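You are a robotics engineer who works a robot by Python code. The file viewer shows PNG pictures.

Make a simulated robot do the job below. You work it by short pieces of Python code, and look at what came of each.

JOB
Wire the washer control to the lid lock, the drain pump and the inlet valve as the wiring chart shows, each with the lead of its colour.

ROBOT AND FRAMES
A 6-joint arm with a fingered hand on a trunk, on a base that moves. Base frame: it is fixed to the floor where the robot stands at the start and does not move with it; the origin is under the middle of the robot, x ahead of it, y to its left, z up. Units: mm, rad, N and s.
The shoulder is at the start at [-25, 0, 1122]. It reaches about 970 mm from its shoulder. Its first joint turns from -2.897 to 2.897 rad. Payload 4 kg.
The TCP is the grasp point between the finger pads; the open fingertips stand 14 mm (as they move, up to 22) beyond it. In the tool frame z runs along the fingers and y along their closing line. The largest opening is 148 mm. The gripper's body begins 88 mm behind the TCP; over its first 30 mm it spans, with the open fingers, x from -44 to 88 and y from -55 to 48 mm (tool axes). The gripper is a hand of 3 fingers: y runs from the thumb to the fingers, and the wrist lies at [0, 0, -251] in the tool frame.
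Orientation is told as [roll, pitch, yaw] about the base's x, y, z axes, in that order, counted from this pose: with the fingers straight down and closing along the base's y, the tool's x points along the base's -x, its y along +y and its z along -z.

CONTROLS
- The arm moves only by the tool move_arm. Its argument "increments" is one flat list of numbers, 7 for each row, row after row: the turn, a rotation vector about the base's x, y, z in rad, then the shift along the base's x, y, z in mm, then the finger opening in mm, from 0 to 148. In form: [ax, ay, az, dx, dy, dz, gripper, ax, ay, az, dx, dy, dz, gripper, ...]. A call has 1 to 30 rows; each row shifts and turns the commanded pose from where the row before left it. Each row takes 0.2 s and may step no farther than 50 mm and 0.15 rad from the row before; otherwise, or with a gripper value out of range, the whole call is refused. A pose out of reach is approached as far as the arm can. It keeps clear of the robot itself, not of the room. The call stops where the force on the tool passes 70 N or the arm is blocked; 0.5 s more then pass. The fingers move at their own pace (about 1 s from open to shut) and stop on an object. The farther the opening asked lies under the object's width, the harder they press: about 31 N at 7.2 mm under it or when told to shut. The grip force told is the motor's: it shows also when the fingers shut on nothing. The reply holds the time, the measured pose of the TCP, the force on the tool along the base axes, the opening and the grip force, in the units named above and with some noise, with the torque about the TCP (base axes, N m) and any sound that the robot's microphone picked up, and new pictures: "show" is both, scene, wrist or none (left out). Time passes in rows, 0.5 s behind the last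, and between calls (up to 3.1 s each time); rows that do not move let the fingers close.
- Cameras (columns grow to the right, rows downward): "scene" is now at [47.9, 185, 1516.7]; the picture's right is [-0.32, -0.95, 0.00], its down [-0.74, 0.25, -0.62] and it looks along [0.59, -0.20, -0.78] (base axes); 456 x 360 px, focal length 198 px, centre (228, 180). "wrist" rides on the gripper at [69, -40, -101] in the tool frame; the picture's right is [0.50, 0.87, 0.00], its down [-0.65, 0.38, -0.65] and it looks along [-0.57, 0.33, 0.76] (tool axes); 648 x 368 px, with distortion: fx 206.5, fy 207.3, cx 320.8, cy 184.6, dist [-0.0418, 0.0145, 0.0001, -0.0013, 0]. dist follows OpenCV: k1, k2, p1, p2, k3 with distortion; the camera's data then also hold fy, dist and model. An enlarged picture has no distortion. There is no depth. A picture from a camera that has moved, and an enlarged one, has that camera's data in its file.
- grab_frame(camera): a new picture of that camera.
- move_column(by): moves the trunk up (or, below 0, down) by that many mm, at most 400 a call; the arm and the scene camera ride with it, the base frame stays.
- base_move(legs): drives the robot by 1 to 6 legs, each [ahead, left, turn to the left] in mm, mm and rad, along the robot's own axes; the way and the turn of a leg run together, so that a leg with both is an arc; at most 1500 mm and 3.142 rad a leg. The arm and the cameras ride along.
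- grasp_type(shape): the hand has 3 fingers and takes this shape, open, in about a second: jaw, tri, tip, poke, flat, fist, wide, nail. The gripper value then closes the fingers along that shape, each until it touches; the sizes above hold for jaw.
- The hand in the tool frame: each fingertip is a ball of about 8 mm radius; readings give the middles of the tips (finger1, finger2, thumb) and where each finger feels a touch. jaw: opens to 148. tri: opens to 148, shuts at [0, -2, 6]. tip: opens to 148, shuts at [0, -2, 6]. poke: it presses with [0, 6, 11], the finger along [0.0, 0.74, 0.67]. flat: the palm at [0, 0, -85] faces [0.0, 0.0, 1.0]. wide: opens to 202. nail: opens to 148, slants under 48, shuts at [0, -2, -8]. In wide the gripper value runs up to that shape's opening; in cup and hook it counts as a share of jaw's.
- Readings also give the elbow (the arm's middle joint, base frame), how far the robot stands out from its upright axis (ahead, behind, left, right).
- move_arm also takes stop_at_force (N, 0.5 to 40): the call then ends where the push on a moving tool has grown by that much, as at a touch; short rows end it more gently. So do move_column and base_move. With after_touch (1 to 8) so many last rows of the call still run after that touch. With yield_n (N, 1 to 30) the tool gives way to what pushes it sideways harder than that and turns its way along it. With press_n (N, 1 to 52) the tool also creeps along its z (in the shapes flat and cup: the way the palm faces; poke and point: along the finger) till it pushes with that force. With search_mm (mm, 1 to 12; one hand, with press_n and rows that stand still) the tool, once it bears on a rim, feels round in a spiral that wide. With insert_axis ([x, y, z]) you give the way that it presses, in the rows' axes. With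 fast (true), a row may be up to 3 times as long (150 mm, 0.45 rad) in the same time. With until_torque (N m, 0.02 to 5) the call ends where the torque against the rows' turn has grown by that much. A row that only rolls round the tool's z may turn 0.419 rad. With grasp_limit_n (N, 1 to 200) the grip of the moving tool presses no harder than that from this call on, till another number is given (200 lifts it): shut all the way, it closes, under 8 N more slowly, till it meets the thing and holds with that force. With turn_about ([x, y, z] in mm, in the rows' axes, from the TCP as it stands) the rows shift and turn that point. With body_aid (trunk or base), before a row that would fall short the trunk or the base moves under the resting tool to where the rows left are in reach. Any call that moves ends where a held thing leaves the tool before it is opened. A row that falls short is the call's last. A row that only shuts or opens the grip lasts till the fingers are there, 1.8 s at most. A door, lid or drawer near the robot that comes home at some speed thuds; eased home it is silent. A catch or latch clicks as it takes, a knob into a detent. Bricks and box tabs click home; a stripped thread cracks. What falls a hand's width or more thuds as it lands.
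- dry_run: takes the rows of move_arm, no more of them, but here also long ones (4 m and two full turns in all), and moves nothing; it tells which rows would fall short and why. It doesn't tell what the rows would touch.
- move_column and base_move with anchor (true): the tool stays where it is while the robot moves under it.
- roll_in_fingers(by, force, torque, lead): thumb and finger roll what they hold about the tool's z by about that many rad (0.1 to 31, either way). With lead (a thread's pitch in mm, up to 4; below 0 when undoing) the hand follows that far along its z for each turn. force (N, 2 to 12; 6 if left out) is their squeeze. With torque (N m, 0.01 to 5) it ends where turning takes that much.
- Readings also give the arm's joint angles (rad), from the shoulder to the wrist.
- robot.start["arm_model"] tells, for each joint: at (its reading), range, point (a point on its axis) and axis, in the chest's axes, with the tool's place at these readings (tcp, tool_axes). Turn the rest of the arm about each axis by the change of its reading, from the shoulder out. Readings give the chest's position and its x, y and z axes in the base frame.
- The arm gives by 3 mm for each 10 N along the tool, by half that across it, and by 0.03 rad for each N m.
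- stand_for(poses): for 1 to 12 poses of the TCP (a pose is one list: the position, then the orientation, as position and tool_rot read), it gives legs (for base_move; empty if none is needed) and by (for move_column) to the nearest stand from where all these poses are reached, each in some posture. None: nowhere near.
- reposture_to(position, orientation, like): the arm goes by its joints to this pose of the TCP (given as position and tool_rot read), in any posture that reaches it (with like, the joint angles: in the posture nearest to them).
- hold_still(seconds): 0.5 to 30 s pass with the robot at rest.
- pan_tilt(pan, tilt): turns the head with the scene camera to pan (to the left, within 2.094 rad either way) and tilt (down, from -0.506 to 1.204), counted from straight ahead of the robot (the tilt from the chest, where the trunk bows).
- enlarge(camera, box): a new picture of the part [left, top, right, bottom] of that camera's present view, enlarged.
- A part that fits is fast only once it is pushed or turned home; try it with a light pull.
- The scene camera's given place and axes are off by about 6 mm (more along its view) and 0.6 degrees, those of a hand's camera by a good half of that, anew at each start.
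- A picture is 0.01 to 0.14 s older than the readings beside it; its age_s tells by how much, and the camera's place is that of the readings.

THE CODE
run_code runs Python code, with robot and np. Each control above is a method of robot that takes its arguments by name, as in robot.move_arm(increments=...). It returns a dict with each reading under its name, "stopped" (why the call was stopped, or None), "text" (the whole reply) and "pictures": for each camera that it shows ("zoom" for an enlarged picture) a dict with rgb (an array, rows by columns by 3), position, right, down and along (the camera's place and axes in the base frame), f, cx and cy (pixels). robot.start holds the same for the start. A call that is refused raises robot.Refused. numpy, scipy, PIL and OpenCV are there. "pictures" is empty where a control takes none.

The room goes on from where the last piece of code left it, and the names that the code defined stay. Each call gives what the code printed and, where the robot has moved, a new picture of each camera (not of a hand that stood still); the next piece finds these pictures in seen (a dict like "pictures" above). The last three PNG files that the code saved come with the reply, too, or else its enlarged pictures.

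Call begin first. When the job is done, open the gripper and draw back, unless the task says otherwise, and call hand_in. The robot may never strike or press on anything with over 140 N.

Request:
begin()

```text
The code runs in /workdir/runs/start0.
t: 0.0
position: [324.7, -252.9, 1225.7]
tool_rot: [-0.001, 0.0, 0.0]
wrist_force: [-0.3, -0.2, 0.5]
ft_torque: [-0.02, -0.03, -0.01]
finger_gap: 147.9
gripper_force: 0.0
shape: jaw
fingertips: [[71.8, 41.2, 5.8], [-71.1, 40.1, 5.5], [-0.2, -81.9, 6.3]]
joint angles: [0.703, 0.019, 0.0, 1.59, 0.089, 1.428, -2.283]
elbow: [61.5, -29.1, 1485.2]
trunk travel left (down, up): [-272.0, 45.0]
robot x, y, heading: [-4.0, 0.1, -0.002]
stands out: [408.0, 280.0, 353.0, 345.0]
chest position: [-54.5, 0.3, 1126.5]
chest axes: [[0.9908, 0.0, -0.1351], [0.0, 1.0, 0.0], [0.1351, 0.0, 0.9908]]
head pan, tilt: [-0.321, 0.895]
at 0 s; pictures: scene, wrist
```

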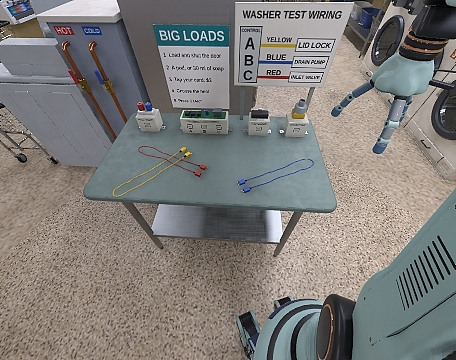

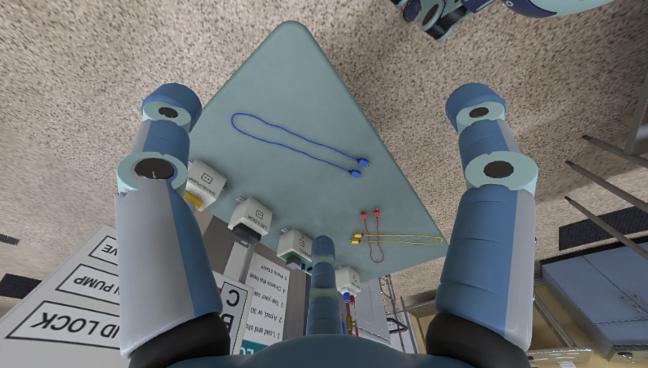

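```python
import pprint
print({k:v for k,v in robot.start.items() if k not in('pictures','text')})
for k,p in robot.start['pictures'].items():
    print(k,{a:b for a,b in p.items() if a!='rgb'})
r=robot.enlarge(camera='scene',box=[228,0,358,100])
r=robot.enlarge(camera='scene',box=[125,85,245,155])
r=robot.enlarge(camera='scene',box=[225,85,345,155])
print(r['text'])
```

```text
{'stopped': None, 't': 0.0, 'position': [324.7, -252.9, 1225.7], 'tool_rot': [-0.001, 0.0, 0.0], 'wrist_force': [-0.3, -0.2, 0.5], 'ft_torque': [-0.02, -0.03, -0.01], 'finger_gap': 147.9, 'gripper_force': 0.0, 'shape': 'jaw', 'fingertips': [[71.8, 41.2, 5.8], [-71.1, 40.1, 5.5], [-0.2, -81.9, 6.3]], 'joint angles': [0.703, 0.019, 0.0, 1.59, 0.089, 1.428, -2.283], 'elbow': [61.5, -29.1, 1485.2], 'trunk travel left (down, up)': [-272.0, 45.0], 'robot x, y, heading': [-4.0, 0.1, -0.002], 'stands out': [408.0, 280.0, 353.0, 345.0], 'chest position': [-54.5, 0.3, 1126.5], 'chest axes': [[0.9908, 0.0, -0.1351], [0.0, 1.0, 0.0], [0.1351, 0.0, 0.9908]], 'head pan, tilt': [-0.321, 0.895], 'arm_model': {'at': [0.70389, 0.0199, 0.0, 1.59069, 0.08884, 1.4275, -2.28307], 'range': [[-2.86234, 2.86234], [-1.46608, 2.05949], [0.0, 0.0], [0.03491, 2.56563], [-2.86234, 2.86234], [-2.00713, 2.00713], [-3.00197, 3.00197]], 'point': [[30.0, 0.0, -167.5], [30.0, 0.0, 0.0], [31.7, -1.4, 112.3], [64.6, -29.4, 373.6], [150.0, -101.9, 407.2], [329.0, -253.9, 397.8], [338.5, -253.9, 328.5]], 'axis': [[0.0, 0.0, -1.0], [0.6472, 0.7623, 0.0], [0.0, 0.0, 0.0], [0.6472, 0.7623, 0.0], [0.7617, -0.6467, -0.0397], [0.6473, 0.757, 0.0887], [0.1358, 0.0, -0.9907]], 'slides': [False, False, False, False, False, False, False], 'tcp': [363.1, -253.9, 149.5], 'tool_axes': [[-0.9907, -0.0002, -0.1358], [-0.0002, 1.0, -0.0001], [0.1358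, 0.0, -0.9907]]}}
scene {'position': array([  47.9,  185. , 1516.7]), 'right': array([-0.3151, -0.949 ,  0.    ]), 'down': array([-0.7411,  0.2461, -0.6247]), 'along': array([ 0.5929, -0.1969, -0.7808]), 'f': 198.4, 'cx': 228.0, 'cy': 180.0, 'age_s': 0.036}
wrist {'position': array([ 255.9, -294.6, 1325.4]), 'right': array([-4.998e-01,  8.661e-01, -3.000e-04]), 'down': array([0.6545, 0.378 , 0.6548]), 'along': array([ 0.5672,  0.327 , -0.7558]), 'f': 206.5, 'cx': 320.8, 'cy': 184.6, 'fy': 207.3, 'dist': array([-0.0418,  0.0145,  0.0001, -0.0013,  0.    ]), 'model': 'radial', 'age_s': 0.027}
3.80 times; it has an f, cx and cy of its own
at 0 s; pictures: 002_zoom.png, 003_zoom.png, 004_zoom.png
```

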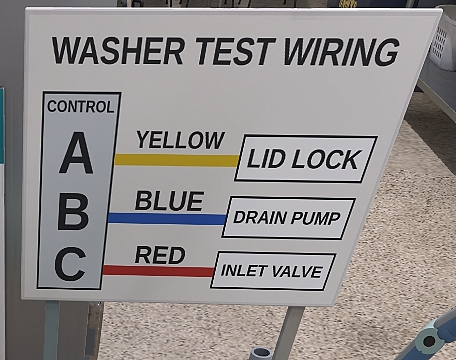

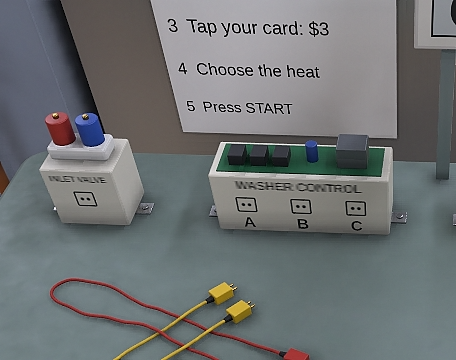

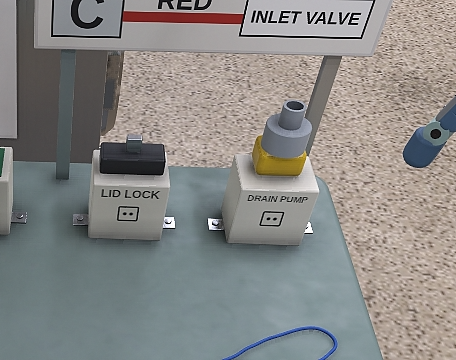

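```python
r=robot.enlarge(camera='scene',box=[105,135,225,205])
r=robot.enlarge(camera='scene',box=[225,145,325,205])
r=robot.enlarge(camera='scene',box=[175,100,235,145])
print({a:b for a,b in r['pictures']['zoom'].items() if a!='rgb'})
```

```text
{'position': array([  47.9,  185. , 1516.7]), 'right': array([-0.3151, -0.949 ,  0.    ]), 'down': array([-0.7411,  0.2461, -0.6247]), 'along': array([ 0.5929, -0.1969, -0.7808]), 'f': 1508.0, 'cx': 402.8, 'cy': 617.0, 'age_s': 0.036}
at 0 s; pictures: 005_zoom.png, 006_zoom.png, 007_zoom.png
```

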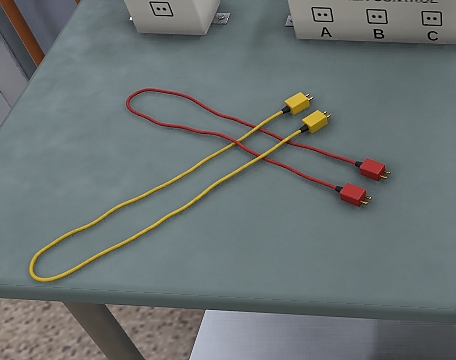

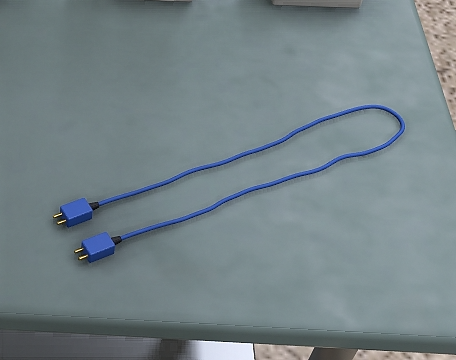

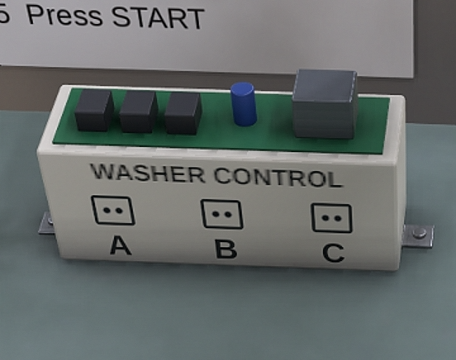

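```python
import cv2, numpy as np
from PIL import Image
from scipy.spatial.transform import Rotation as Rot
np.set_printoptions(precision=3,suppress=True,linewidth=150)
def ray(p,u,v):
    if 'dist' in p and p.get('dist') is not None:
        K=np.array([[p['f'],0,p['cx']],[0,p.get('fy',p['f']),p['cy']],[0,0,1.]])
        x,y=cv2.undistortPoints(np.array([[[u,v]]],float),K,np.array(p['dist'],float))[0,0]
    else:
        x=(u-p['cx'])/p['f'];y=(v-p['cy'])/p.get('fy',p['f'])
    d=np.array(p['along'])+x*np.array(p['right'])+y*np.array(p['down'])
    return np.array(p['position'],float),d/np.linalg.norm(d)
def onz(p,u,v,z):
    o,d=ray(p,u,v);return o+d*(z-o[2])/d[2]
def onplane(p,u,v,P,n):
    o,d=ray(p,u,v);return o+d*np.dot(np.array(P)-o,n)/np.dot(d,n)
def tri(rays):
    A=np.zeros((3,3));b=np.zeros(3)
    for o,d in rays:
        M=np.eye(3)-np.outer(d,d);A+=M;b+=M@o
    X=np.linalg.solve(A,b)
    return X,[float(np.linalg.norm(np.cross(X-o,d))) for o,d in rays]
def proj(p,X):
    q=np.array(X,float)-p['position']
    x=q@p['right']/(q@p['along']);y=q@p['down']/(q@p['along'])
    if 'dist' in p and p.get('dist') is not None:
        k1,k2,p1,p2,k3=p['dist'];r2=x*x+y*y;s=1+k1*r2+k2*r2*r2+k3*r2**3
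        x,y=x*s+2*p1*x*y+p2*(r2+2*x*x),y*s+p1*(r2+2*y*y)+2*p2*x*y
    return np.array([p['cx']+p['f']*x,p['cy']+p.get('fy',p['f'])*y])
S0=robot.start['pictures']['scene'];W0=robot.start['pictures']['wrist']
for a,b in [((243,182),(356,174)),((247,190),(364,162)),((203.5,167),(365,213.5)),((198,174),(377,213.5)),((311,161),(233,118))]:
    print(tri([ray(S0,*a),ray(W0,*b)]))
r=robot.enlarge(camera='wrist',box=[180,140,400,300])
```

```text
(array([511.31 , -33.437, 871.105]), [2.274875891226312, 2.2748758912265816])
(array([471.041, -35.704, 865.704]), [1.7816080648524946, 1.781608064852675])
(array([643.229, 100.546, 864.18 ]), [3.4816185318745294, 3.481618531874562])
(array([617.034, 132.91 , 864.274]), [1.0878479019188605, 1.0878479019189116])
(array([ 528.74 , -374.292,  863.399]), [1.050217120477482, 1.0502171204774593])
at 0 s; pictures: 008_zoom.png
```

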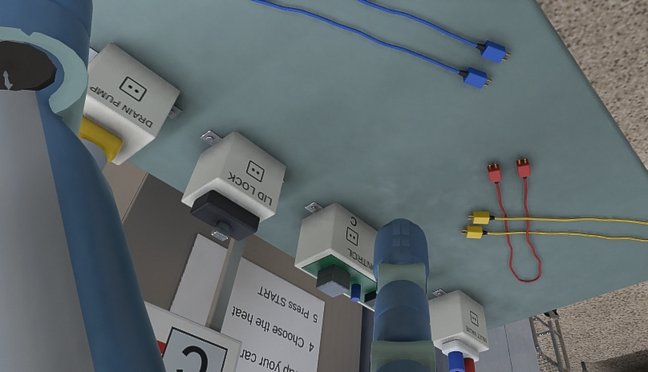

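```python
def projN(p,X):
    q=np.array(X,float)-p['position']
    w=q@p['along'];x=q@p['right']/w;y=q@p['down']/w
    if 'dist' in p and p.get('dist') is not None:
        k1,k2,p1,p2,k3=p['dist'];r2=x*x+y*y;s=1+k1*r2+k2*r2*r2+k3*r2**3
        x,y=x*s+2*p1*x*y+p2*(r2+2*x*x),y*s+p1*(r2+2*y*y)+2*p2*x*y
    return p['cx']+p['f']*x,p['cy']+p.get('fy',p['f'])*y
def topmap(p,z,xr,yr,s=1.0,grid=100,fn='map.png'):
    xs=np.arange(xr[1],xr[0],-1/s);ys=np.arange(yr[1],yr[0],-1/s)
    X,Y=np.meshgrid(xs,ys,indexing='ij')
    u,v=projN(p,np.stack([X,Y,np.full_like(X,z)],-1))
    im=cv2.remap(np.ascontiguousarray(p['rgb']),u.astype('f4'),v.astype('f4'),cv2.INTER_CUBIC)
    if grid:
        for x in range(int(np.ceil(xr[0]/grid))*grid,int(xr[1]),grid):
            r_=int((xr[1]-x)*s);cv2.line(im,(0,r_),(im.shape[1],r_),(255,255,255),1);cv2.putText(im,str(x),(2,r_-2),0,0.4,(0,0,0),1)
        for y in range(int(np.ceil(yr[0]/grid))*grid,int(yr[1]),grid):
            c=int((yr[1]-y)*s);cv2.line(im,(c,0),(c,im.shape[0]),(255,255,255),1);cv2.putText(im,str(y),(c+2,12),0,0.4,(0,0,0),1)
    if fn: Image.fromarray(im).save(fn)
    return im
topmap(S0,858,(250,1100),(-550,650),0.9)
Z=r['pictures']['zoom']
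for n,a,b in [('drain',(296.4,142.4),(132,91)),('lid',(258.6,141.1),(256,171)),('C',(218.7,128.7),(352,236)),('inlet',(147.4,137.5-12),(474,318))]:
    print(n,a)
def zpx(box,W,u,v):
    s=(box[2]-box[0])/W
    return box[0]+u*s,box[1]+v*s
```

```text
drain (296.4, 142.4)
lid (258.6, 141.1)
C (218.7, 128.7)
inlet (147.4, 125.5)
at 0 s; pictures: map.png
```

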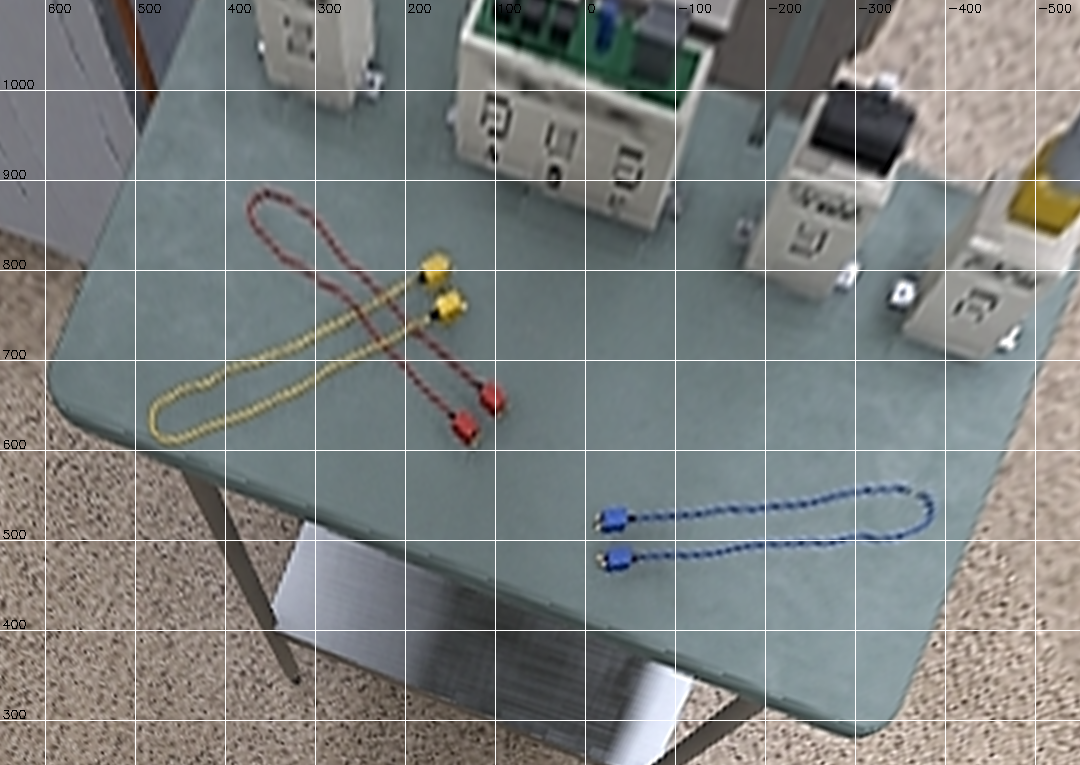

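```python
def grip(g,n=1,**kw):
    return robot.move_arm(increments=[0,0,0,0,0,0,g]*n,**kw)
for sh in ['jaw','tip','nail']:
    r=robot.grasp_type(shape=sh)
    for g in [60,40,25,10]:
        r=grip(g)
        print(sh,g,r['finger_gap'],r['fingertips'])
        if g==25:
            Image.fromarray(robot.grab_frame(camera='wrist')['pictures']['wrist']['rgb']).save(sh+'.png')
print(r['text'])
```

```text
jaw 60 59.9 [[32.8, 18.7, 5.3], [-31.8, 18.4, 5.9], [0.1, -38.1, 5.8]]
jaw 40 39.6 [[23.6, 13.4, 4.8], [-24.2, 12.9, 5.1], [0.6, -27.7, 5.7]]
jaw 25 24.0 [[16.7, 9.2, 6.2], [-16.8, 10.1, 5.4], [-0.2, -20.2, 6.2]]
jaw 10 10.1 [[6.3, 3.3, 3.8], [-6.0, 2.7, 3.4], [-0.1, -9.5, 4.3]]
tip 60 60.0 [[31.7, 18.9, 5.4], [-31.7, 18.9, 4.6], [-0.3, -38.5, 6.3]]
tip 40 37.8 [[21.3, 12.0, 5.0], [-22.1, 13.4, 4.7], [0.0, -26.3, 6.7]]
tip 25 23.9 [[11.9, 7.5, 2.6], [-12.2, 6.4, 2.9], [0.3, -16.6, 3.3]]
tip 10 10.0 [[8.2, 4.3, 3.8], [-7.9, 4.3, 4.2], [0.3, -11.3, 5.2]]
nail 60 58.7 [[31.9, 18.2, -0.7], [-32.6, 18.3, -1.0], [-0.7, -38.1, -0.8]]
nail 40 39.0 [[24.2, 14.9, -7.9], [-23.5, 13.7, -8.0], [0.4, -28.4, -7.8]]
nail 25 24.0 [[17.2, 8.4, -7.8], [-17.0, 8.7, -7.8], [0.2, -20.0, -7.1]]
nail 10 10.2 [[9.9, 6.1, -9.3], [-9.8, 6.0, -9.6], [-0.4, -12.8, -9.2]]
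t: 20.8
position: [324.7, -252.9, 1225.7]
tool_rot: [-0.001, 0.0, 0.0]
wrist_force: [0.4, 0.9, -0.5]
mean force: [0.13, 0.01, 0.19]
ft_torque: [0.01, 0.03, -0.03]
finger_gap: 10.2
gripper_force: 0.0
shape: nail
fingertips: [[9.9, 6.1, -9.3], [-9.8, 6.0, -9.6], [-0.4, -12.8, -9.2]]
joint angles: [0.703, 0.019, 0.0, 1.59, 0.089, 1.428, -2.283]
elbow: [61.5, -29.1, 1485.2]
joints allow a turn about the tool's z of: [5.236, -0.698]
trunk travel left (down, up): [-272.0, 45.0]
robot x, y, heading: [-4.0, 0.1, -0.002]
stands out: [387.0, 280.0, 353.0, 321.0]
chest position: [-54.5, 0.3, 1126.5]
chest axes: [[0.9908, 0.0, -0.1351], [0.0, 1.0, 0.0], [0.1351, 0.0, 0.9908]]
head pan, tilt: [-0.321, 0.895]
at 21 s; pictures: scene, wrist, jaw.png, tip.png, nail.png
```

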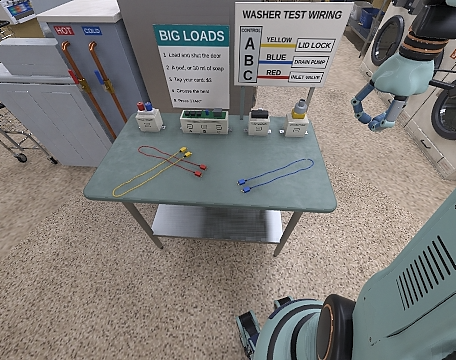

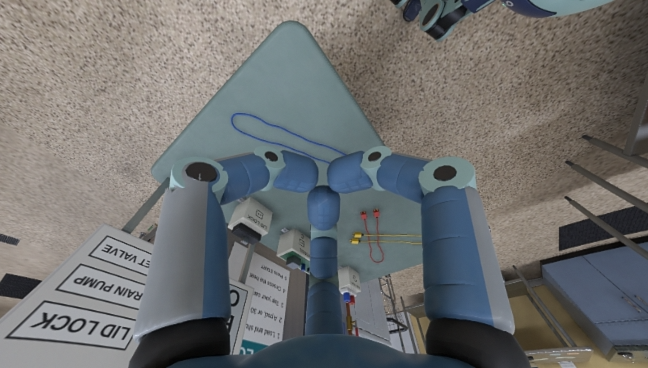

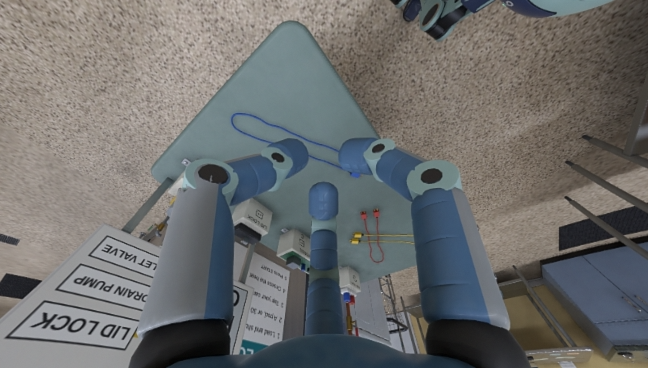

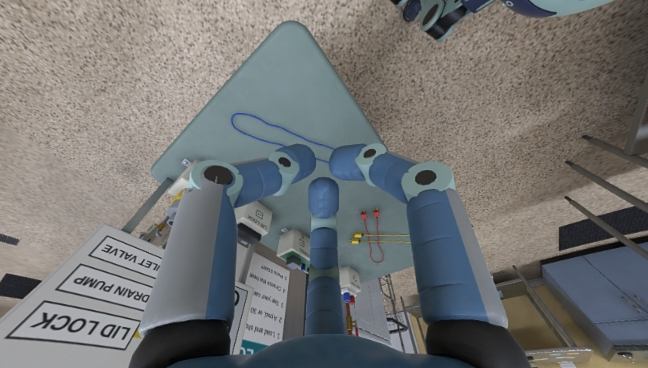

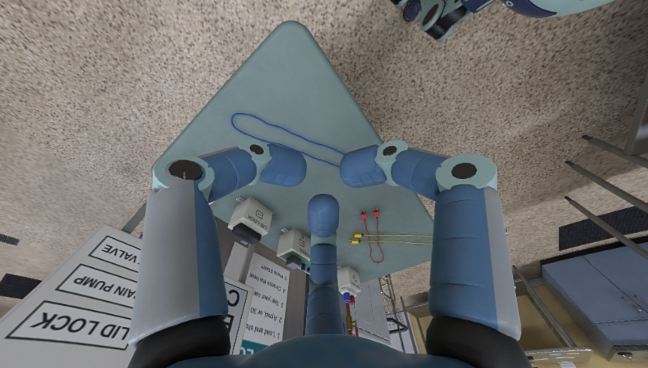

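```python
r=robot.grasp_type(shape='jaw')
r=robot.pan_tilt(pan=1.2,tilt=1.0); Image.fromarray(r['pictures']['scene']['rgb']).save('a.png')
r=robot.pan_tilt(pan=-1.6,tilt=1.0); Image.fromarray(r['pictures']['scene']['rgb']).save('b.png')
r=robot.pan_tilt(pan=0,tilt=1.2); 
```

```text
at 29 s; pictures: scene, wrist, a.png, b.png
```

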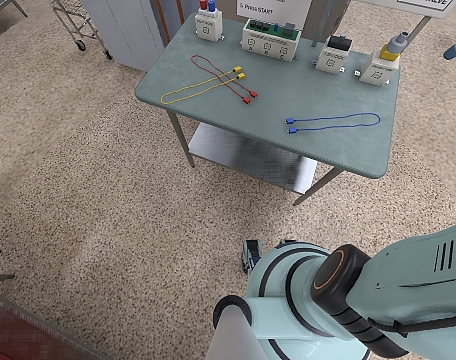

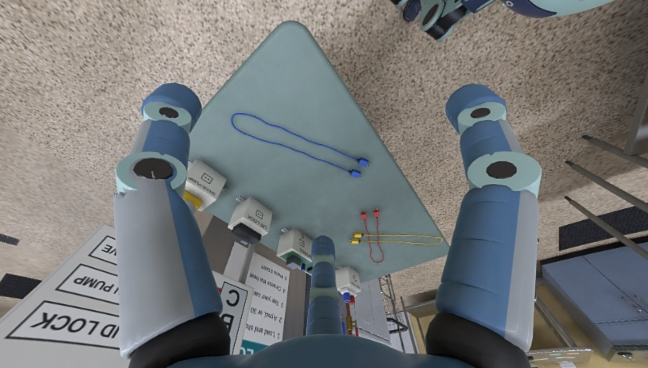

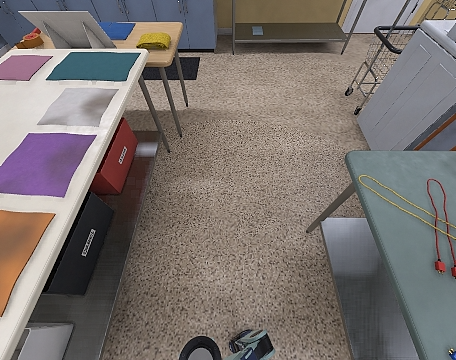

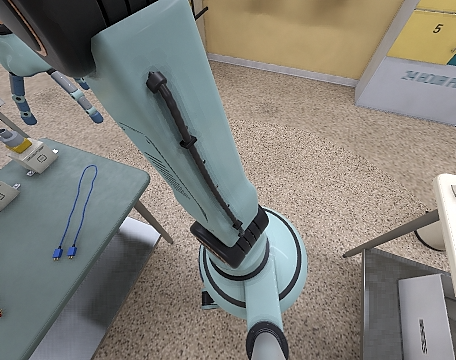

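```python
r=robot.pan_tilt(pan=1.2,tilt=1.0); P=r['pictures']['scene']
th=np.radians(-21.9); N=np.array([np.cos(th),np.sin(th),0]); T=np.array([-np.sin(th),np.cos(th),0]); ZU=np.array([0,0,1.])
def nt(X): return np.array([X@N,X@T,X[2]])
for px in [(146,55),(5,355)]:
    print([nt(onz(P,*px,z)) for z in (750,850,950)])
for px in [(348,155),(425,355)]:
    print(nt(onz(P,*px,858)))
print('leg foot',nt(onz(P,168,152,0)), nt(onz(P,308,232,0)))
r=robot.pan_tilt(pan=-0.3,tilt=0.9)
print(r['text'])
```

```text
[array([-750.934, 1865.694,  750.   ]), array([-665.779, 1653.709,  850.   ]), array([-580.623, 1441.723,  950.   ])]
[array([-750.294,  131.693,  750.   ]), array([-665.223,  148.256,  850.   ]), array([-580.152,  164.82 ,  950.   ])]
[396.276 806.855 858.   ]
[386.671 163.588 858.   ]
leg foot [-717.879 1546.107    0.   ] [507.109 754.678   0.   ]
t: 32.5
position: [324.7, -252.9, 1225.7]
tool_rot: [-0.001, 0.0, 0.0]
wrist_force: [-0.7, -0.2, 0.1]
ft_torque: [-0.01, 0.01, 0.02]
finger_gap: 147.4
gripper_force: 0.0
shape: jaw
fingertips: [[70.0, 41.4, 6.7], [-71.0, 41.9, 6.4], [-0.1, -82.4, 6.3]]
joint angles: [0.703, 0.019, 0.0, 1.59, 0.089, 1.428, -2.283]
elbow: [61.5, -29.1, 1485.2]
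trunk travel left (down, up): [-272.0, 45.0]
robot x, y, heading: [-4.0, 0.1, -0.002]
stands out: [408.0, 280.0, 352.0, 345.0]
chest position: [-54.5, 0.3, 1126.5]
chest axes: [[0.9908, 0.0, -0.1351], [0.0, 1.0, 0.0], [0.1351, 0.0, 0.9908]]
head pan, tilt: [-0.3, 0.902]
at 33 s; pictures: scene, wrist
```

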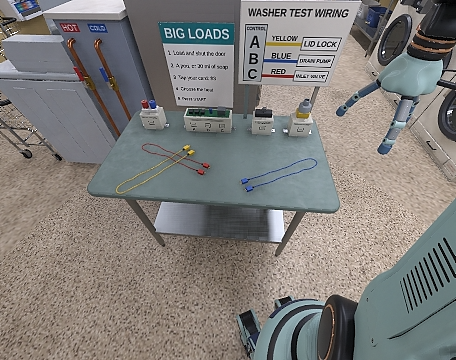

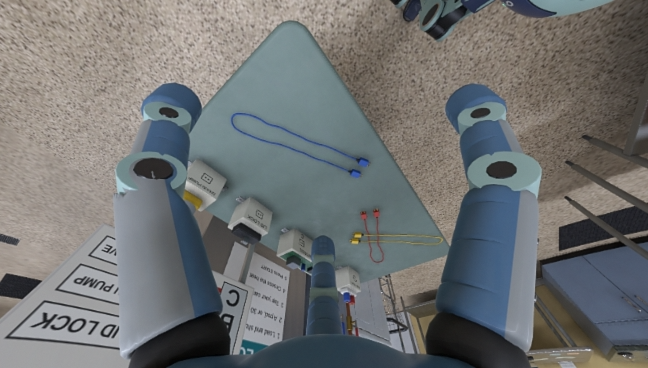

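```python
r=robot.base_move(legs=[[0,0,-0.380],[20,230,0]])
print(r['text'])
r=robot.pan_tilt(pan=0.0,tilt=0.8)
```

```text
t: 36.4
position: [310.1, -151.8, 1225.1]
tool_rot: [-0.001, -0.001, -0.38]
wrist_force: [0.2, 0.4, -0.4]
ft_torque: [0.05, -0.01, -0.02]
finger_gap: 147.4
gripper_force: 0.2
shape: jaw
fingertips: [[70.0, 41.4, 6.7], [-71.0, 41.9, 6.4], [-0.1, -82.4, 6.3]]
joint angles: [0.703, 0.019, 0.0, 1.59, 0.089, 1.428, -2.283]
elbow: [148.4, 157.4, 1489.5]
trunk travel left (down, up): [-272.0, 45.0]
robot x, y, heading: [103.2, 203.5, -0.385]
stands out: [408.0, 280.0, 351.0, 346.0]
chest position: [52.0, 224.9, 1126.3]
chest axes: [[0.9196, -0.3689, -0.1349], [0.3724, 0.9281, 0.0005], [0.125, -0.0507, 0.9909]]
head pan, tilt: [-0.302, 0.902]
at 38 s; pictures: scene, wrist
```

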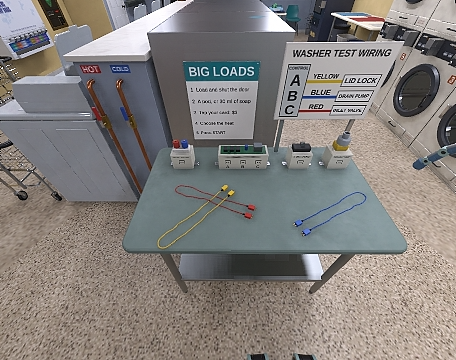

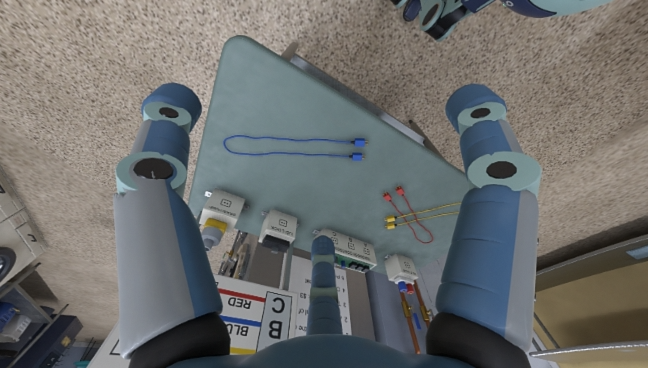

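```python
R0=np.diag([-1.,1,-1])
B=np.stack([N,T,ZU],1)   # table->base
def fromnt(v): return B@np.array(v,float)
def Rof(r): return Rot.from_euler('xyz',r['tool_rot']).as_matrix()@R0
def eul(R): return Rot.from_matrix(R@R0.T).as_euler('xyz')
ST={'g':148}
def state():
    r=robot.grab_frame(camera='wrist')
    return r
r=state(); print(r.keys())
LAST=None
def cur():
    global LAST
    LAST=robot.hold_still(seconds=0.5)
    return np.array(LAST['position']),Rof(LAST)
def rows(p0,Ra,p1,Rb,g,step=40,astep=0.12,nmin=1):
    dv=Rot.from_matrix(Rb@Ra.T).as_rotvec();dp=np.array(p1)-p0
    n=max(nmin,int(np.ceil(max(np.linalg.norm(dp)/step,np.linalg.norm(dv)/astep))))
    return [list(dv/n)+list(dp/n)+[g] for _ in range(n)]
def flat(rs): return [float(x) for r_ in rs for x in r_]
def brief(r):
    return 'pos(nt) %s eul %s F(nt) %s gap %.1f gf %.1f stop %s'%(nt(np.array(r['position'])),np.array(r['tool_rot']),nt(np.array(r.get('mean force',r['wrist_force']))),r['finger_gap'],r['gripper_force'],r['stopped'])
def goto(p,R=None,g=None,step=40,astep=0.12,quiet=False,**kw):
    global LAST
    p0,Ra=cur()
    if R is None:R=Ra
    if g is not None: ST['g']=g
    rs=rows(p0,Ra,fromnt(p),R,ST['g'],step,astep)
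    while rs:
        LAST=robot.move_arm(increments=flat(rs[:30]),**kw);rs=rs[30:]
        if LAST['stopped']: break
    if not quiet: print(brief(LAST))
    return LAST
def dry(p,R):
    p0,Ra=cur()
    rs=rows(p0,Ra,fromnt(p),R,ST['g'],100,0.3)
    return robot.dry_run(increments=flat(rs))['text']
def Rdown(az):
    # fingers down; az (deg, table frame) = azimuth of finger2 (the way the hand camera looks)
    return B@Rot.from_euler('z',az-30,degrees=True).as_matrix()@R0
def zoom(cam,box,fn=None):
    z=robot.enlarge(camera=cam,box=[float(x) for x in box])['pictures']['zoom']
    if fn: Image.fromarray(z['rgb']).save(fn)
    return z
S=seen['scene']
for px in [(298,222),(307,232),(251,207),(249,215),(225,188),(230,193)]: print(nt(onz(S,*px,866)))
print(dry([475,166,930],Rdown(0)))
```

```text
dict_keys(['stopped', 'text', 'taken', 'pictures'])
[493.831 169.452 866.   ]
[451.027 146.778 866.   ]
[565.114 344.355 866.   ]
[526.064 355.464 866.   ]
[669.817 451.861 866.   ]
[640.487 429.772 866.   ]
every row is in reach
fingertips at the last pose, as now bent (base frame): [[491.0, 58.0, 925.0], [578.0, -53.0, 925.0], [438.0, -73.0, 925.0]]
at 38 s; pictures: scene, wrist
```

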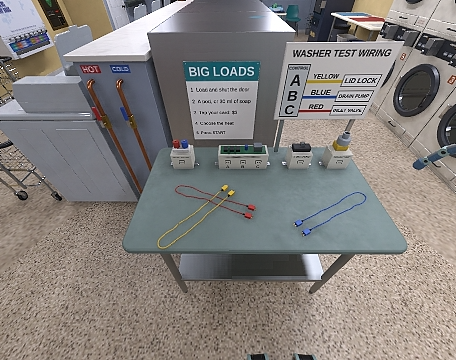

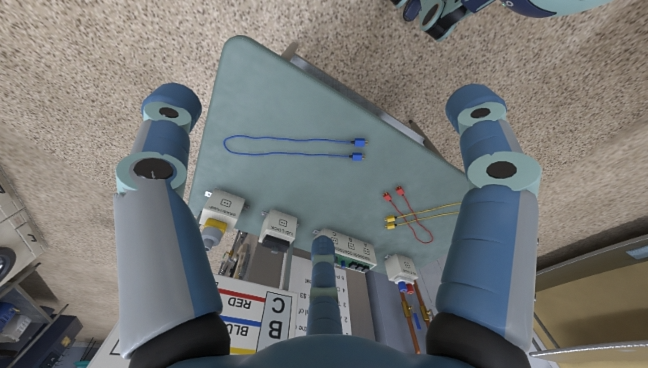

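```python
goto([480,160,1050],Rdown(0))
goto([490,160,910],Rdown(0))
print(LAST['text'])
W1=robot.grab_frame(camera='wrist')['pictures']['wrist']
c=proj(W1,fromnt([472,158,866]));print(c)
Z1=zoom('wrist',[c[0]-70,c[1]-45,c[0]+70,c[1]+45],'a.png')
print(Z1['rgb'].shape)
```

```text
pos(nt) [ 478.857  159.519 1048.6  ] eul [-0.002 -0.004 -0.908] F(nt) [-0.241 -0.205 -0.5  ] gap 147.4 gf 0.0 stop None
pos(nt) [490.388 160.059 912.7  ] eul [-0.003  0.    -0.906] F(nt) [-0.632  0.5    0.8  ] gap 147.4 gf 0.1 stop None
t: 42.6
position: [514.7, -34.4, 912.7]
tool_rot: [-0.003, 0.0, -0.906]
wrist_force: [-0.4, 0.7, 0.8]
ft_torque: [-0.03, 0.03, 0.01]
finger_gap: 147.4
gripper_force: 0.1
shape: jaw
fingertips: [[70.0, 41.4, 6.7], [-71.0, 41.9, 6.4], [-0.1, -82.4, 6.3]]
joint angles: [0.14, 0.494, 0.0, 1.819, 0.026, 0.698, -1.204]
elbow: [298.9, 91.8, 1402.7]
joints allow a turn about the tool's z of: [4.189, -1.745]
trunk travel left (down, up): [-272.0, 45.0]
robot x, y, heading: [103.5, 203.8, -0.385]
stands out: [562.0, 280.0, 335.0, 260.0]
chest position: [52.4, 226.7, 1126.9]
chest axes: [[0.9196, -0.369, -0.135], [0.3724, 0.9281, 0.0], [0.1253, -0.0502, 0.9909]]
head pan, tilt: [-0.002, 0.798]
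[318.403 117.15 ]
(372, 648, 3)
at 43 s; pictures: scene, wrist, a.png
```

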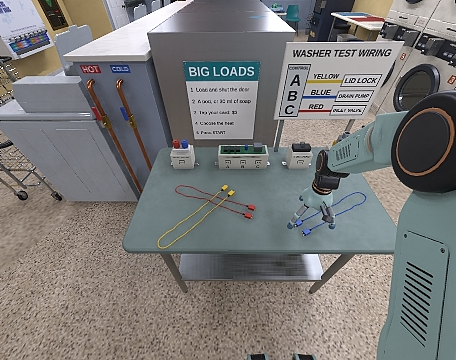

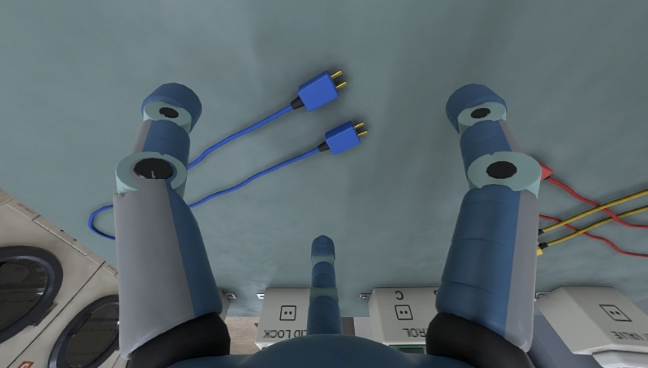

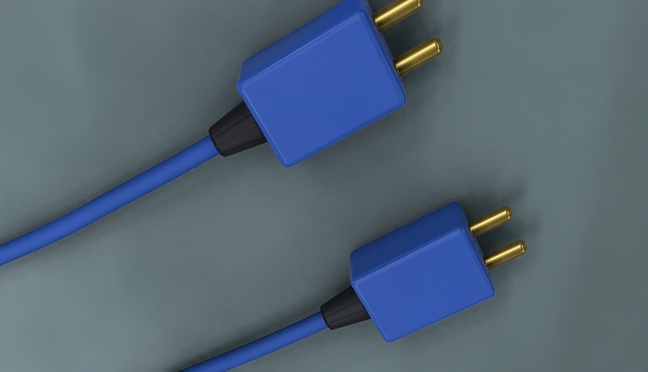

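```python
def look(X,w=100,fn=None):
    W=robot.grab_frame(camera='wrist')['pictures']['wrist']
    c=proj(W,fromnt(X));h=w*368/648
    x0=np.clip(c[0]-w/2,0,648-w);y0=np.clip(c[1]-h/2,0,368-h)
    return zoom('wrist',[x0,y0,x0+w,y0+h],fn)
Za=look([495,168,866],108,'a.png')
goto([560,215,912],Rdown(0))
Zb=look([495,168,866],108,'b.png')
goto([540,110,912],Rdown(0))
Zc=look([495,168,866],108,'c.png')
```

```text
pos(nt) [561.416 214.479 911.1  ] eul [-0.003  0.    -0.906] F(nt) [ 0.206 -0.78  -0.6  ] gap 147.4 gf 0.0 stop None
pos(nt) [538.606 110.357 911.8  ] eul [ 0.007  0.004 -0.906] F(nt) [-0.019  0.316 -0.7  ] gap 147.4 gf 0.2 stop None
at 46 s; pictures: scene, wrist, a.png, b.png, c.png
```

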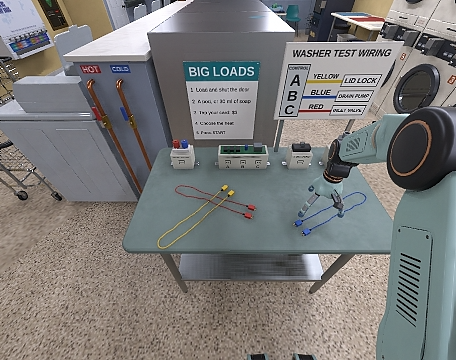

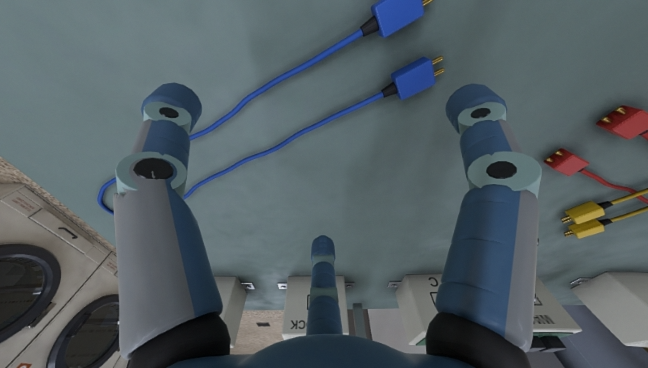

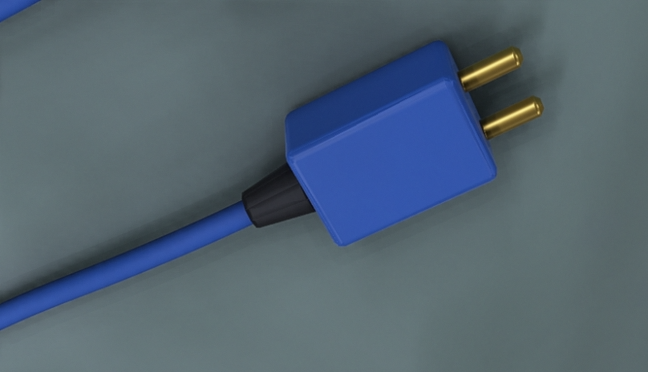

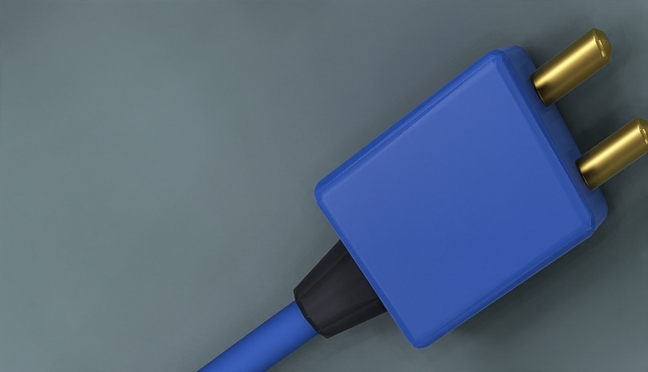

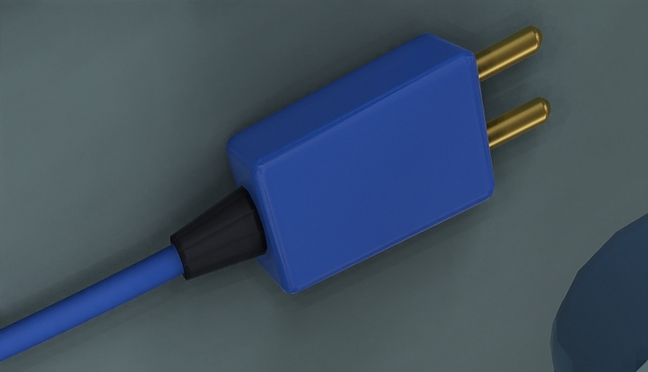

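```python
pts={'rn':[(290,160),(312,191),(256,168)],'fn':[(455,77),(497,47),(476,52)],'ff':[(499,175),(597,226),(495,194)],'rf':[(340,249),(418,351),(289,295)],
'p1':[(521,54),(604,41),(539,35)],'p2':[(542,103),(648,130),(548,106)],'brn':[(286,115),None,(226,143)],'bfn':[(443,39),None,(428,31)],'boot':[(249,210),(309,313),(179,257)]}
Q={}
for k,v in pts.items():
    X,e=tri([ray(z,*p) for z,p in zip((Za,Zb,Zc),v) if p]);Q[k]=nt(X);print(k,nt(X),np.round(e,2))
for a,b in [('rn','fn'),('rf','ff'),('rn','rf'),('fn','ff'),('p1','p2'),('rn','brn')]: print(a,b,np.linalg.norm(Q[a]-Q[b]))
fc=(Q['fn']+Q['ff'])/2;rc=(Q['rn']+Q['rf'])/2;u=(fc-rc);u[2]=0;u/=np.linalg.norm(u)
print(u,((Q['p1']+Q['p2'])/2-fc)@u,(Q['boot']-rc)@u)
```

```text
rn [495.771 163.565 856.762] [0.28 0.53 0.66]
fn [483.683 185.46  856.83 ] [0.28 0.74 0.55]
ff [498.859 193.607 855.885] [0.04 0.64 0.61]
rf [510.972 171.499 856.021] [0.13 0.64 0.77]
p1 [483.233 195.361 850.339] [0.15 0.81 0.76]
p2 [490.617 199.381 850.241] [0.14 0.87 0.77]
brn [495.27  163.303 844.176] [0.15 0.15]
bfn [483.211 185.159 844.559] [0.42 0.42]
boot [507.977 157.944 850.284] [0.11 0.83 0.77]
rn fn 25.010326292048305
rf ff 25.209423454352002
rn rf 17.16356700643453
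fn ff 17.251548498206002
p1 p2 8.407580973217705
rn brn 12.598730369866935
[-0.482  0.876  0.   ] 8.961708597271222 -10.620388703546567
at 46 s; pictures: none, as the robot has not moved
```

```python
def Rtilt(alpha,az=0,front='f2'):
    # hand leaning back by alpha (deg); 'front' finger uppermost/foremost; az heading in table frame
    spin={'f2':0,'thumb':120,'f1':-120}[front]
    Rb=Rot.from_euler('z',-30+spin,degrees=True).as_matrix()@R0
    return B@Rot.from_euler('z',az,degrees=True).as_matrix()@Rot.from_euler('y',-alpha,degrees=True).as_matrix()@Rb
for f in ['f2','thumb','f1']:
    R=Rtilt(0,0,f);print(f,[nt(R@np.array(v)) for v in ([71,41,0],[-71,41,0],[0,-82,0],[69,-40,-101])])
print(dry([680,360,940],Rtilt(30)))
goto([560,150,960],Rdown(0),g=100)
goto([680,360,940],Rtilt(30))
print(LAST['text'])
Z=look([825,362,895],260,'a.png')
```

```text
f2 [array([-40.988,  71.007,   0.   ]), array([81.988,  0.007,  0.   ]), array([-41.   , -71.014,   0.   ]), array([-79.756,  -0.141, 101.   ])]
thumb [array([-41., -71.,   0.]), array([-41.,  71.,   0.]), array([82., -0.,  0.]), array([ 40., -69., 101.])]
f1 [array([81.988, -0.007,  0.   ]), array([-40.988, -71.007,   0.   ]), array([-41.   ,  71.014,   0.   ]), array([ 39.756,  69.141, 101.   ])]
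every row is in reach
fingertips at the last pose, as now bent (base frame): [[761.0, 158.0, 915.0], [833.0, 54.0, 976.0], [708.0, 27.0, 915.0]]
pos(nt) [559.596 149.835 959.1  ] eul [-0.003  0.    -0.899] F(nt) [-0.223  0.018  0.6  ] gap 115.6 gf 0.1 stop None
pos(nt) [678.877 360.638 941.8  ] eul [ 0.286 -0.444 -0.97 ] F(nt) [-0.594 -0.131 -0.5  ] gap 99.9 gf 0.0 stop None
t: 50.2
position: [764.4, 81.4, 941.8]
tool_rot: [0.286, -0.444, -0.97]
wrist_force: [-0.6, 0.1, -0.5]
ft_torque: [0.0, -0.02, 0.0]
finger_gap: 99.9
gripper_force: 0.0
shape: jaw
fingertips: [[50.4, 28.6, 5.9], [-49.9, 29.3, 6.2], [0.5, -57.8, 5.9]]
joint angles: [-0.234, 0.651, 0.0, 1.518, -0.41, 0.351, -0.473]
elbow: [368.4, 163.6, 1357.4]
joints allow a turn about the tool's z of: [3.491, -2.443]
trunk travel left (down, up): [-272.0, 45.0]
robot x, y, heading: [103.4, 203.8, -0.385]
stands out: [722.0, 280.0, 334.0, 260.0]
chest position: [52.4, 226.5, 1126.9]
chest axes: [[0.9196, -0.369, -0.135], [0.3724, 0.9281, 0.0002], [0.1252, -0.0504, 0.9908]]
head pan, tilt: [-0.002, 0.798]
at 50 s; pictures: scene, wrist, a.png
```

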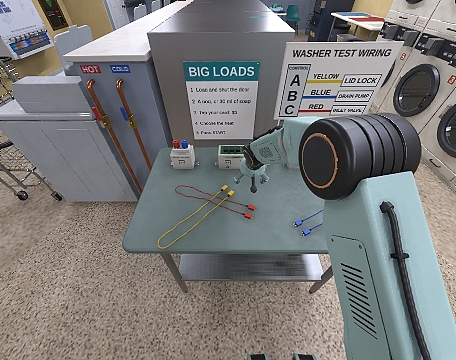

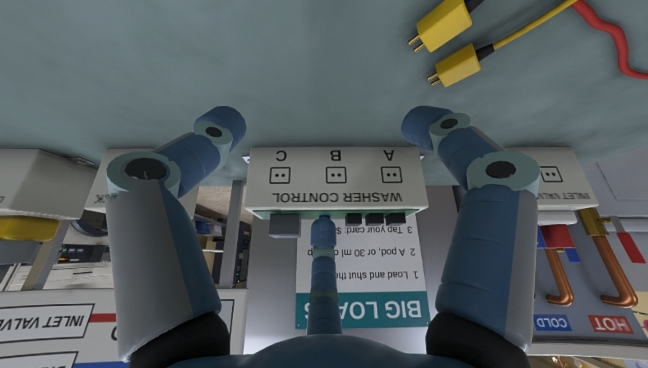

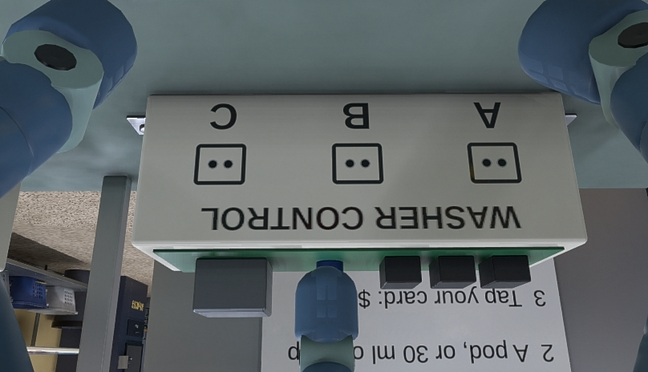

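```python
for px in [(494,162),(357,163),(220,164),(563,93),(147,95),(587,240),(131,245)]: print(nt(onplane(Z,*px,N*828,N)))
print(nt(onz(Z,563,93,843.5)),nt(onz(Z,147,95,843.5)))
def holes(Z,X,show=None):
    # find the two dark holes near the projection of X (table frame)
    g=cv2.cvtColor(np.ascontiguousarray(Z['rgb']),cv2.COLOR_RGB2GRAY).astype(float)
    c=proj(Z,fromnt(X)); s=np.linalg.norm(proj(Z,fromnt(np.array(X)+[0,1,0]))-c)
    bg=cv2.morphologyEx(cv2.GaussianBlur(g,(0,0),1),cv2.MORPH_CLOSE,cv2.getStructuringElement(cv2.MORPH_ELLIPSE,(int(s*8)|1,int(s*8)|1)))
    d=1-cv2.GaussianBlur(g,(0,0),0.7)/np.maximum(bg,1)
    n,lab,st,ce=cv2.connectedComponentsWithStats((d>0.4).astype('u1'))
    cand=[]
    for i in range(1,n):
        a=st[i,4]/s/s;w,h=st[i,2]/s,st[i,3]/s
        if 4<a<25 and w<6.5 and h<6.5 and np.linalg.norm(ce[i]-c)/s<22: cand.append((ce[i],a))
    best=None
    for i in range(len(cand)):
        for j in range(i):
            dd=np.linalg.norm(cand[i][0]-cand[j][0])/s
            if 6.5<dd<10.5:
                e=np.linalg.norm((cand[i][0]+cand[j][0])/2-c)
                if best is None or e<best[0]: best=(e,cand[i][0],cand[j][0])
    if best is None: return None
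    v=proj(Z,fromnt(np.array(X)+[0,1,0]))-c
    a,b=best[1:]
    return (a,b) if (b-a)@v>0 else (b,a)   # (right hole, left hole)
OBS=[]
def observe(name,X,fn=None):
    W=robot.grab_frame(camera='wrist')['pictures']['wrist']
    c=proj(W,fromnt(X))
    if not(20<c[0]<628 and 15<c[1]<353): return None
    Z=look(X,108,fn);h=holes(Z,X)
    if h is not None:
        OBS.append(dict(name=name,Z={k:v for k,v in Z.items() if k!='rgb'},h=h,pos=np.array(LAST['position']),R=Rof(LAST)))
    return h
SOCK={k:nt(onplane(Z,*px,N*828,N)) for k,px in zip('ABC',[(494,162),(357,163),(220,164)])}
cur()
for k in 'ABC': print(k,observe(k,SOCK[k],k+'.png'))
```

```text
[828.    460.453 879.87 ]
[828.    381.763 880.077]
[828.    303.238 880.283]
[828.    507.456 835.246]
[828.    256.637 835.349]
[828.    505.667 925.862]
[828.    257.821 927.287]
[813.484 499.481 843.5  ] [813.655 262.131 843.5  ]
A (array([301.342, 188.091]), array([338.163, 187.78 ]))
B (array([304.575, 186.946]), array([342.215, 186.674]))
C (array([307.807, 186.349]), array([345.385, 186.11 ]))
at 51 s; pictures: scene, wrist, A.png, B.png, C.png
```

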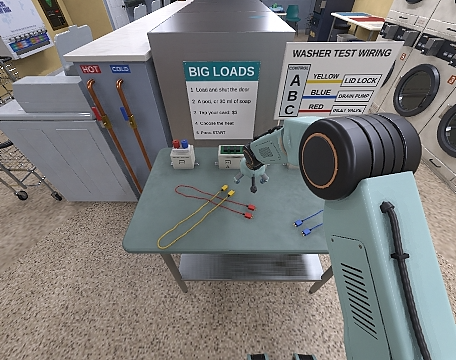

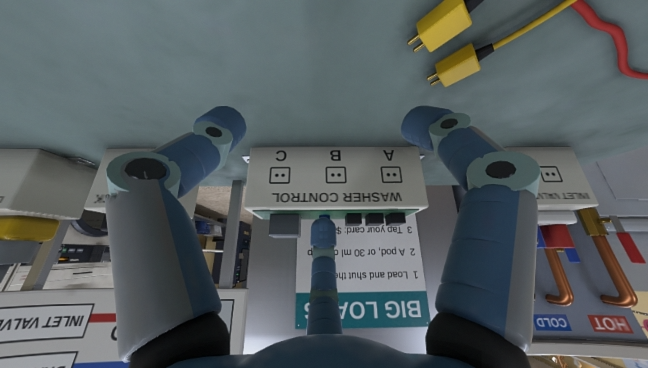

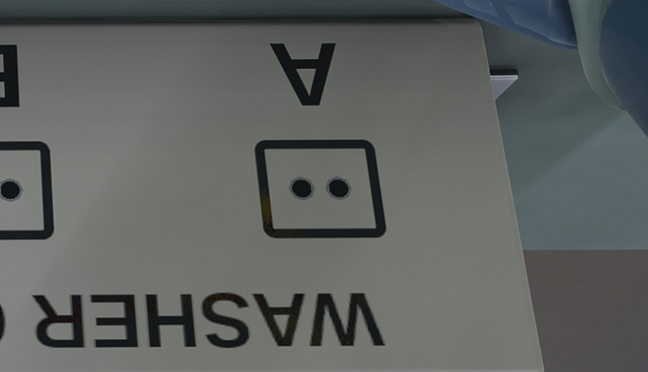

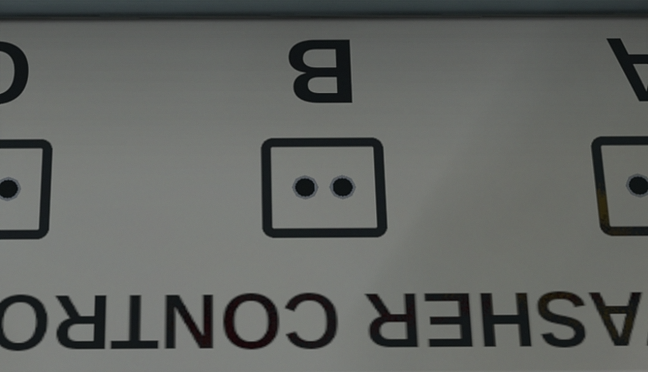

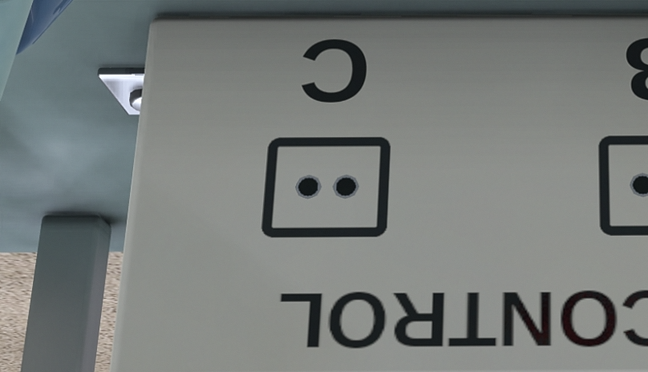

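```python
SOCK={k:nt(onplane(Z,*px,N*813.5,N)) for k,px in zip('ABC',[(494,162),(357,163),(220,164)])}
print(SOCK)
def Rgen(alpha,az,spin):
    Rb=Rot.from_euler('z',-30+spin,degrees=True).as_matrix()@R0
    return B@Rot.from_euler('z',az,degrees=True).as_matrix()@Rot.from_euler('y',-alpha,degrees=True).as_matrix()@Rb
poses=[([720,380,920],(35,0,0)),([720,440,930],(25,-15,0)),([720,320,930],(25,20,0)),([700,380,960],(5,0,0)),([710,380,940],(20,0,35)),([710,380,940],(20,0,-35)),([715,400,935],(35,0,70)),([715,380,935],(40,0,120))]
for p,a in poses:
    d=dry(p,Rgen(*a))
    if not d.startswith('every'): print(p,a,d);continue
    goto(p,Rgen(*a));cur()
    print(np.round(LAST['joint angles'],2),[observe(k,SOCK[k]) is not None for k in 'ABC'])
```

```text
{'A': array([813.5  , 455.02 , 885.709]), 'B': array([813.5  , 380.571, 885.905]), 'C': array([813.5  , 306.278, 886.1  ])}
pos(nt) [720.347 379.464 920.2  ] eul [ 0.337 -0.519 -1.004] F(nt) [-0.241 -0.205  0.9  ] gap 99.9 gf 0.1 stop None
[-0.26  0.77  0.    1.39 -0.63  0.3  -0.24] [True, True, True]
pos(nt) [719.721 441.616 929.6  ] eul [ 0.227 -0.38  -1.206] F(nt) [0.501 0.094 0.2  ] gap 99.9 gf 0.1 stop None
[-0.37  0.91  0.    1.   -0.44  0.78 -0.17] [True, True, True]
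pos(nt) [720.119 317.832 930.6  ] eul [ 0.232 -0.377 -0.6  ] F(nt) [-0.075  0.186 -0.6  ] gap 99.9 gf 0.1 stop None
[-0.09  0.78  0.    1.25  0.19  0.56 -1.45] [True, True, True]
pos(nt) [699.605 379.317 959.2  ] eul [ 0.039 -0.067 -0.909] F(nt) [-0.298  0.742  0.1  ] gap 99.9 gf 0.0 stop None
[-0.22  1.01  0.    0.64 -0.05  1.29 -0.82] [True, True, True]
pos(nt) [709.056 380.206 941.6  ] eul [-0.032 -0.353 -0.291] F(nt) [ 0.223 -0.018  0.3  ] gap 99.9 gf 0.1 stop None
[-0.24  0.81  0.    1.13 -0.17  0.73 -1.31] [True, True, False]
pos(nt) [711.022 381.751 939.1  ] eul [ 0.327 -0.142 -1.541] F(nt) [ 0.687  0.168 -0.3  ] gap 99.9 gf 0.1 stop None
[-0.24  0.82  0.    1.13 -0.16  0.72 -0.1 ] [False, True, True]
pos(nt) [714.555 400.308 934.9  ] eul [-0.432 -0.455  0.418] F(nt) [-0.13   0.055  0.6  ] gap 99.9 gf 0.1 stop None
[-0.29  0.75  0.    1.4  -0.66  0.34 -1.42] [True, True, True]
pos(nt) [716.189 378.547 934.7  ] eul [-0.693  0.002  1.188] F(nt) [-0.593 -0.67   0.8  ] gap 99.9 gf 0.2 stop None
[-0.26  0.72  0.    1.49 -1.02  0.23 -1.95] [True, True, False]
at 77 s; pictures: scene, wrist, 178_zoom.png, 186_zoom.png, 189_zoom.png
```

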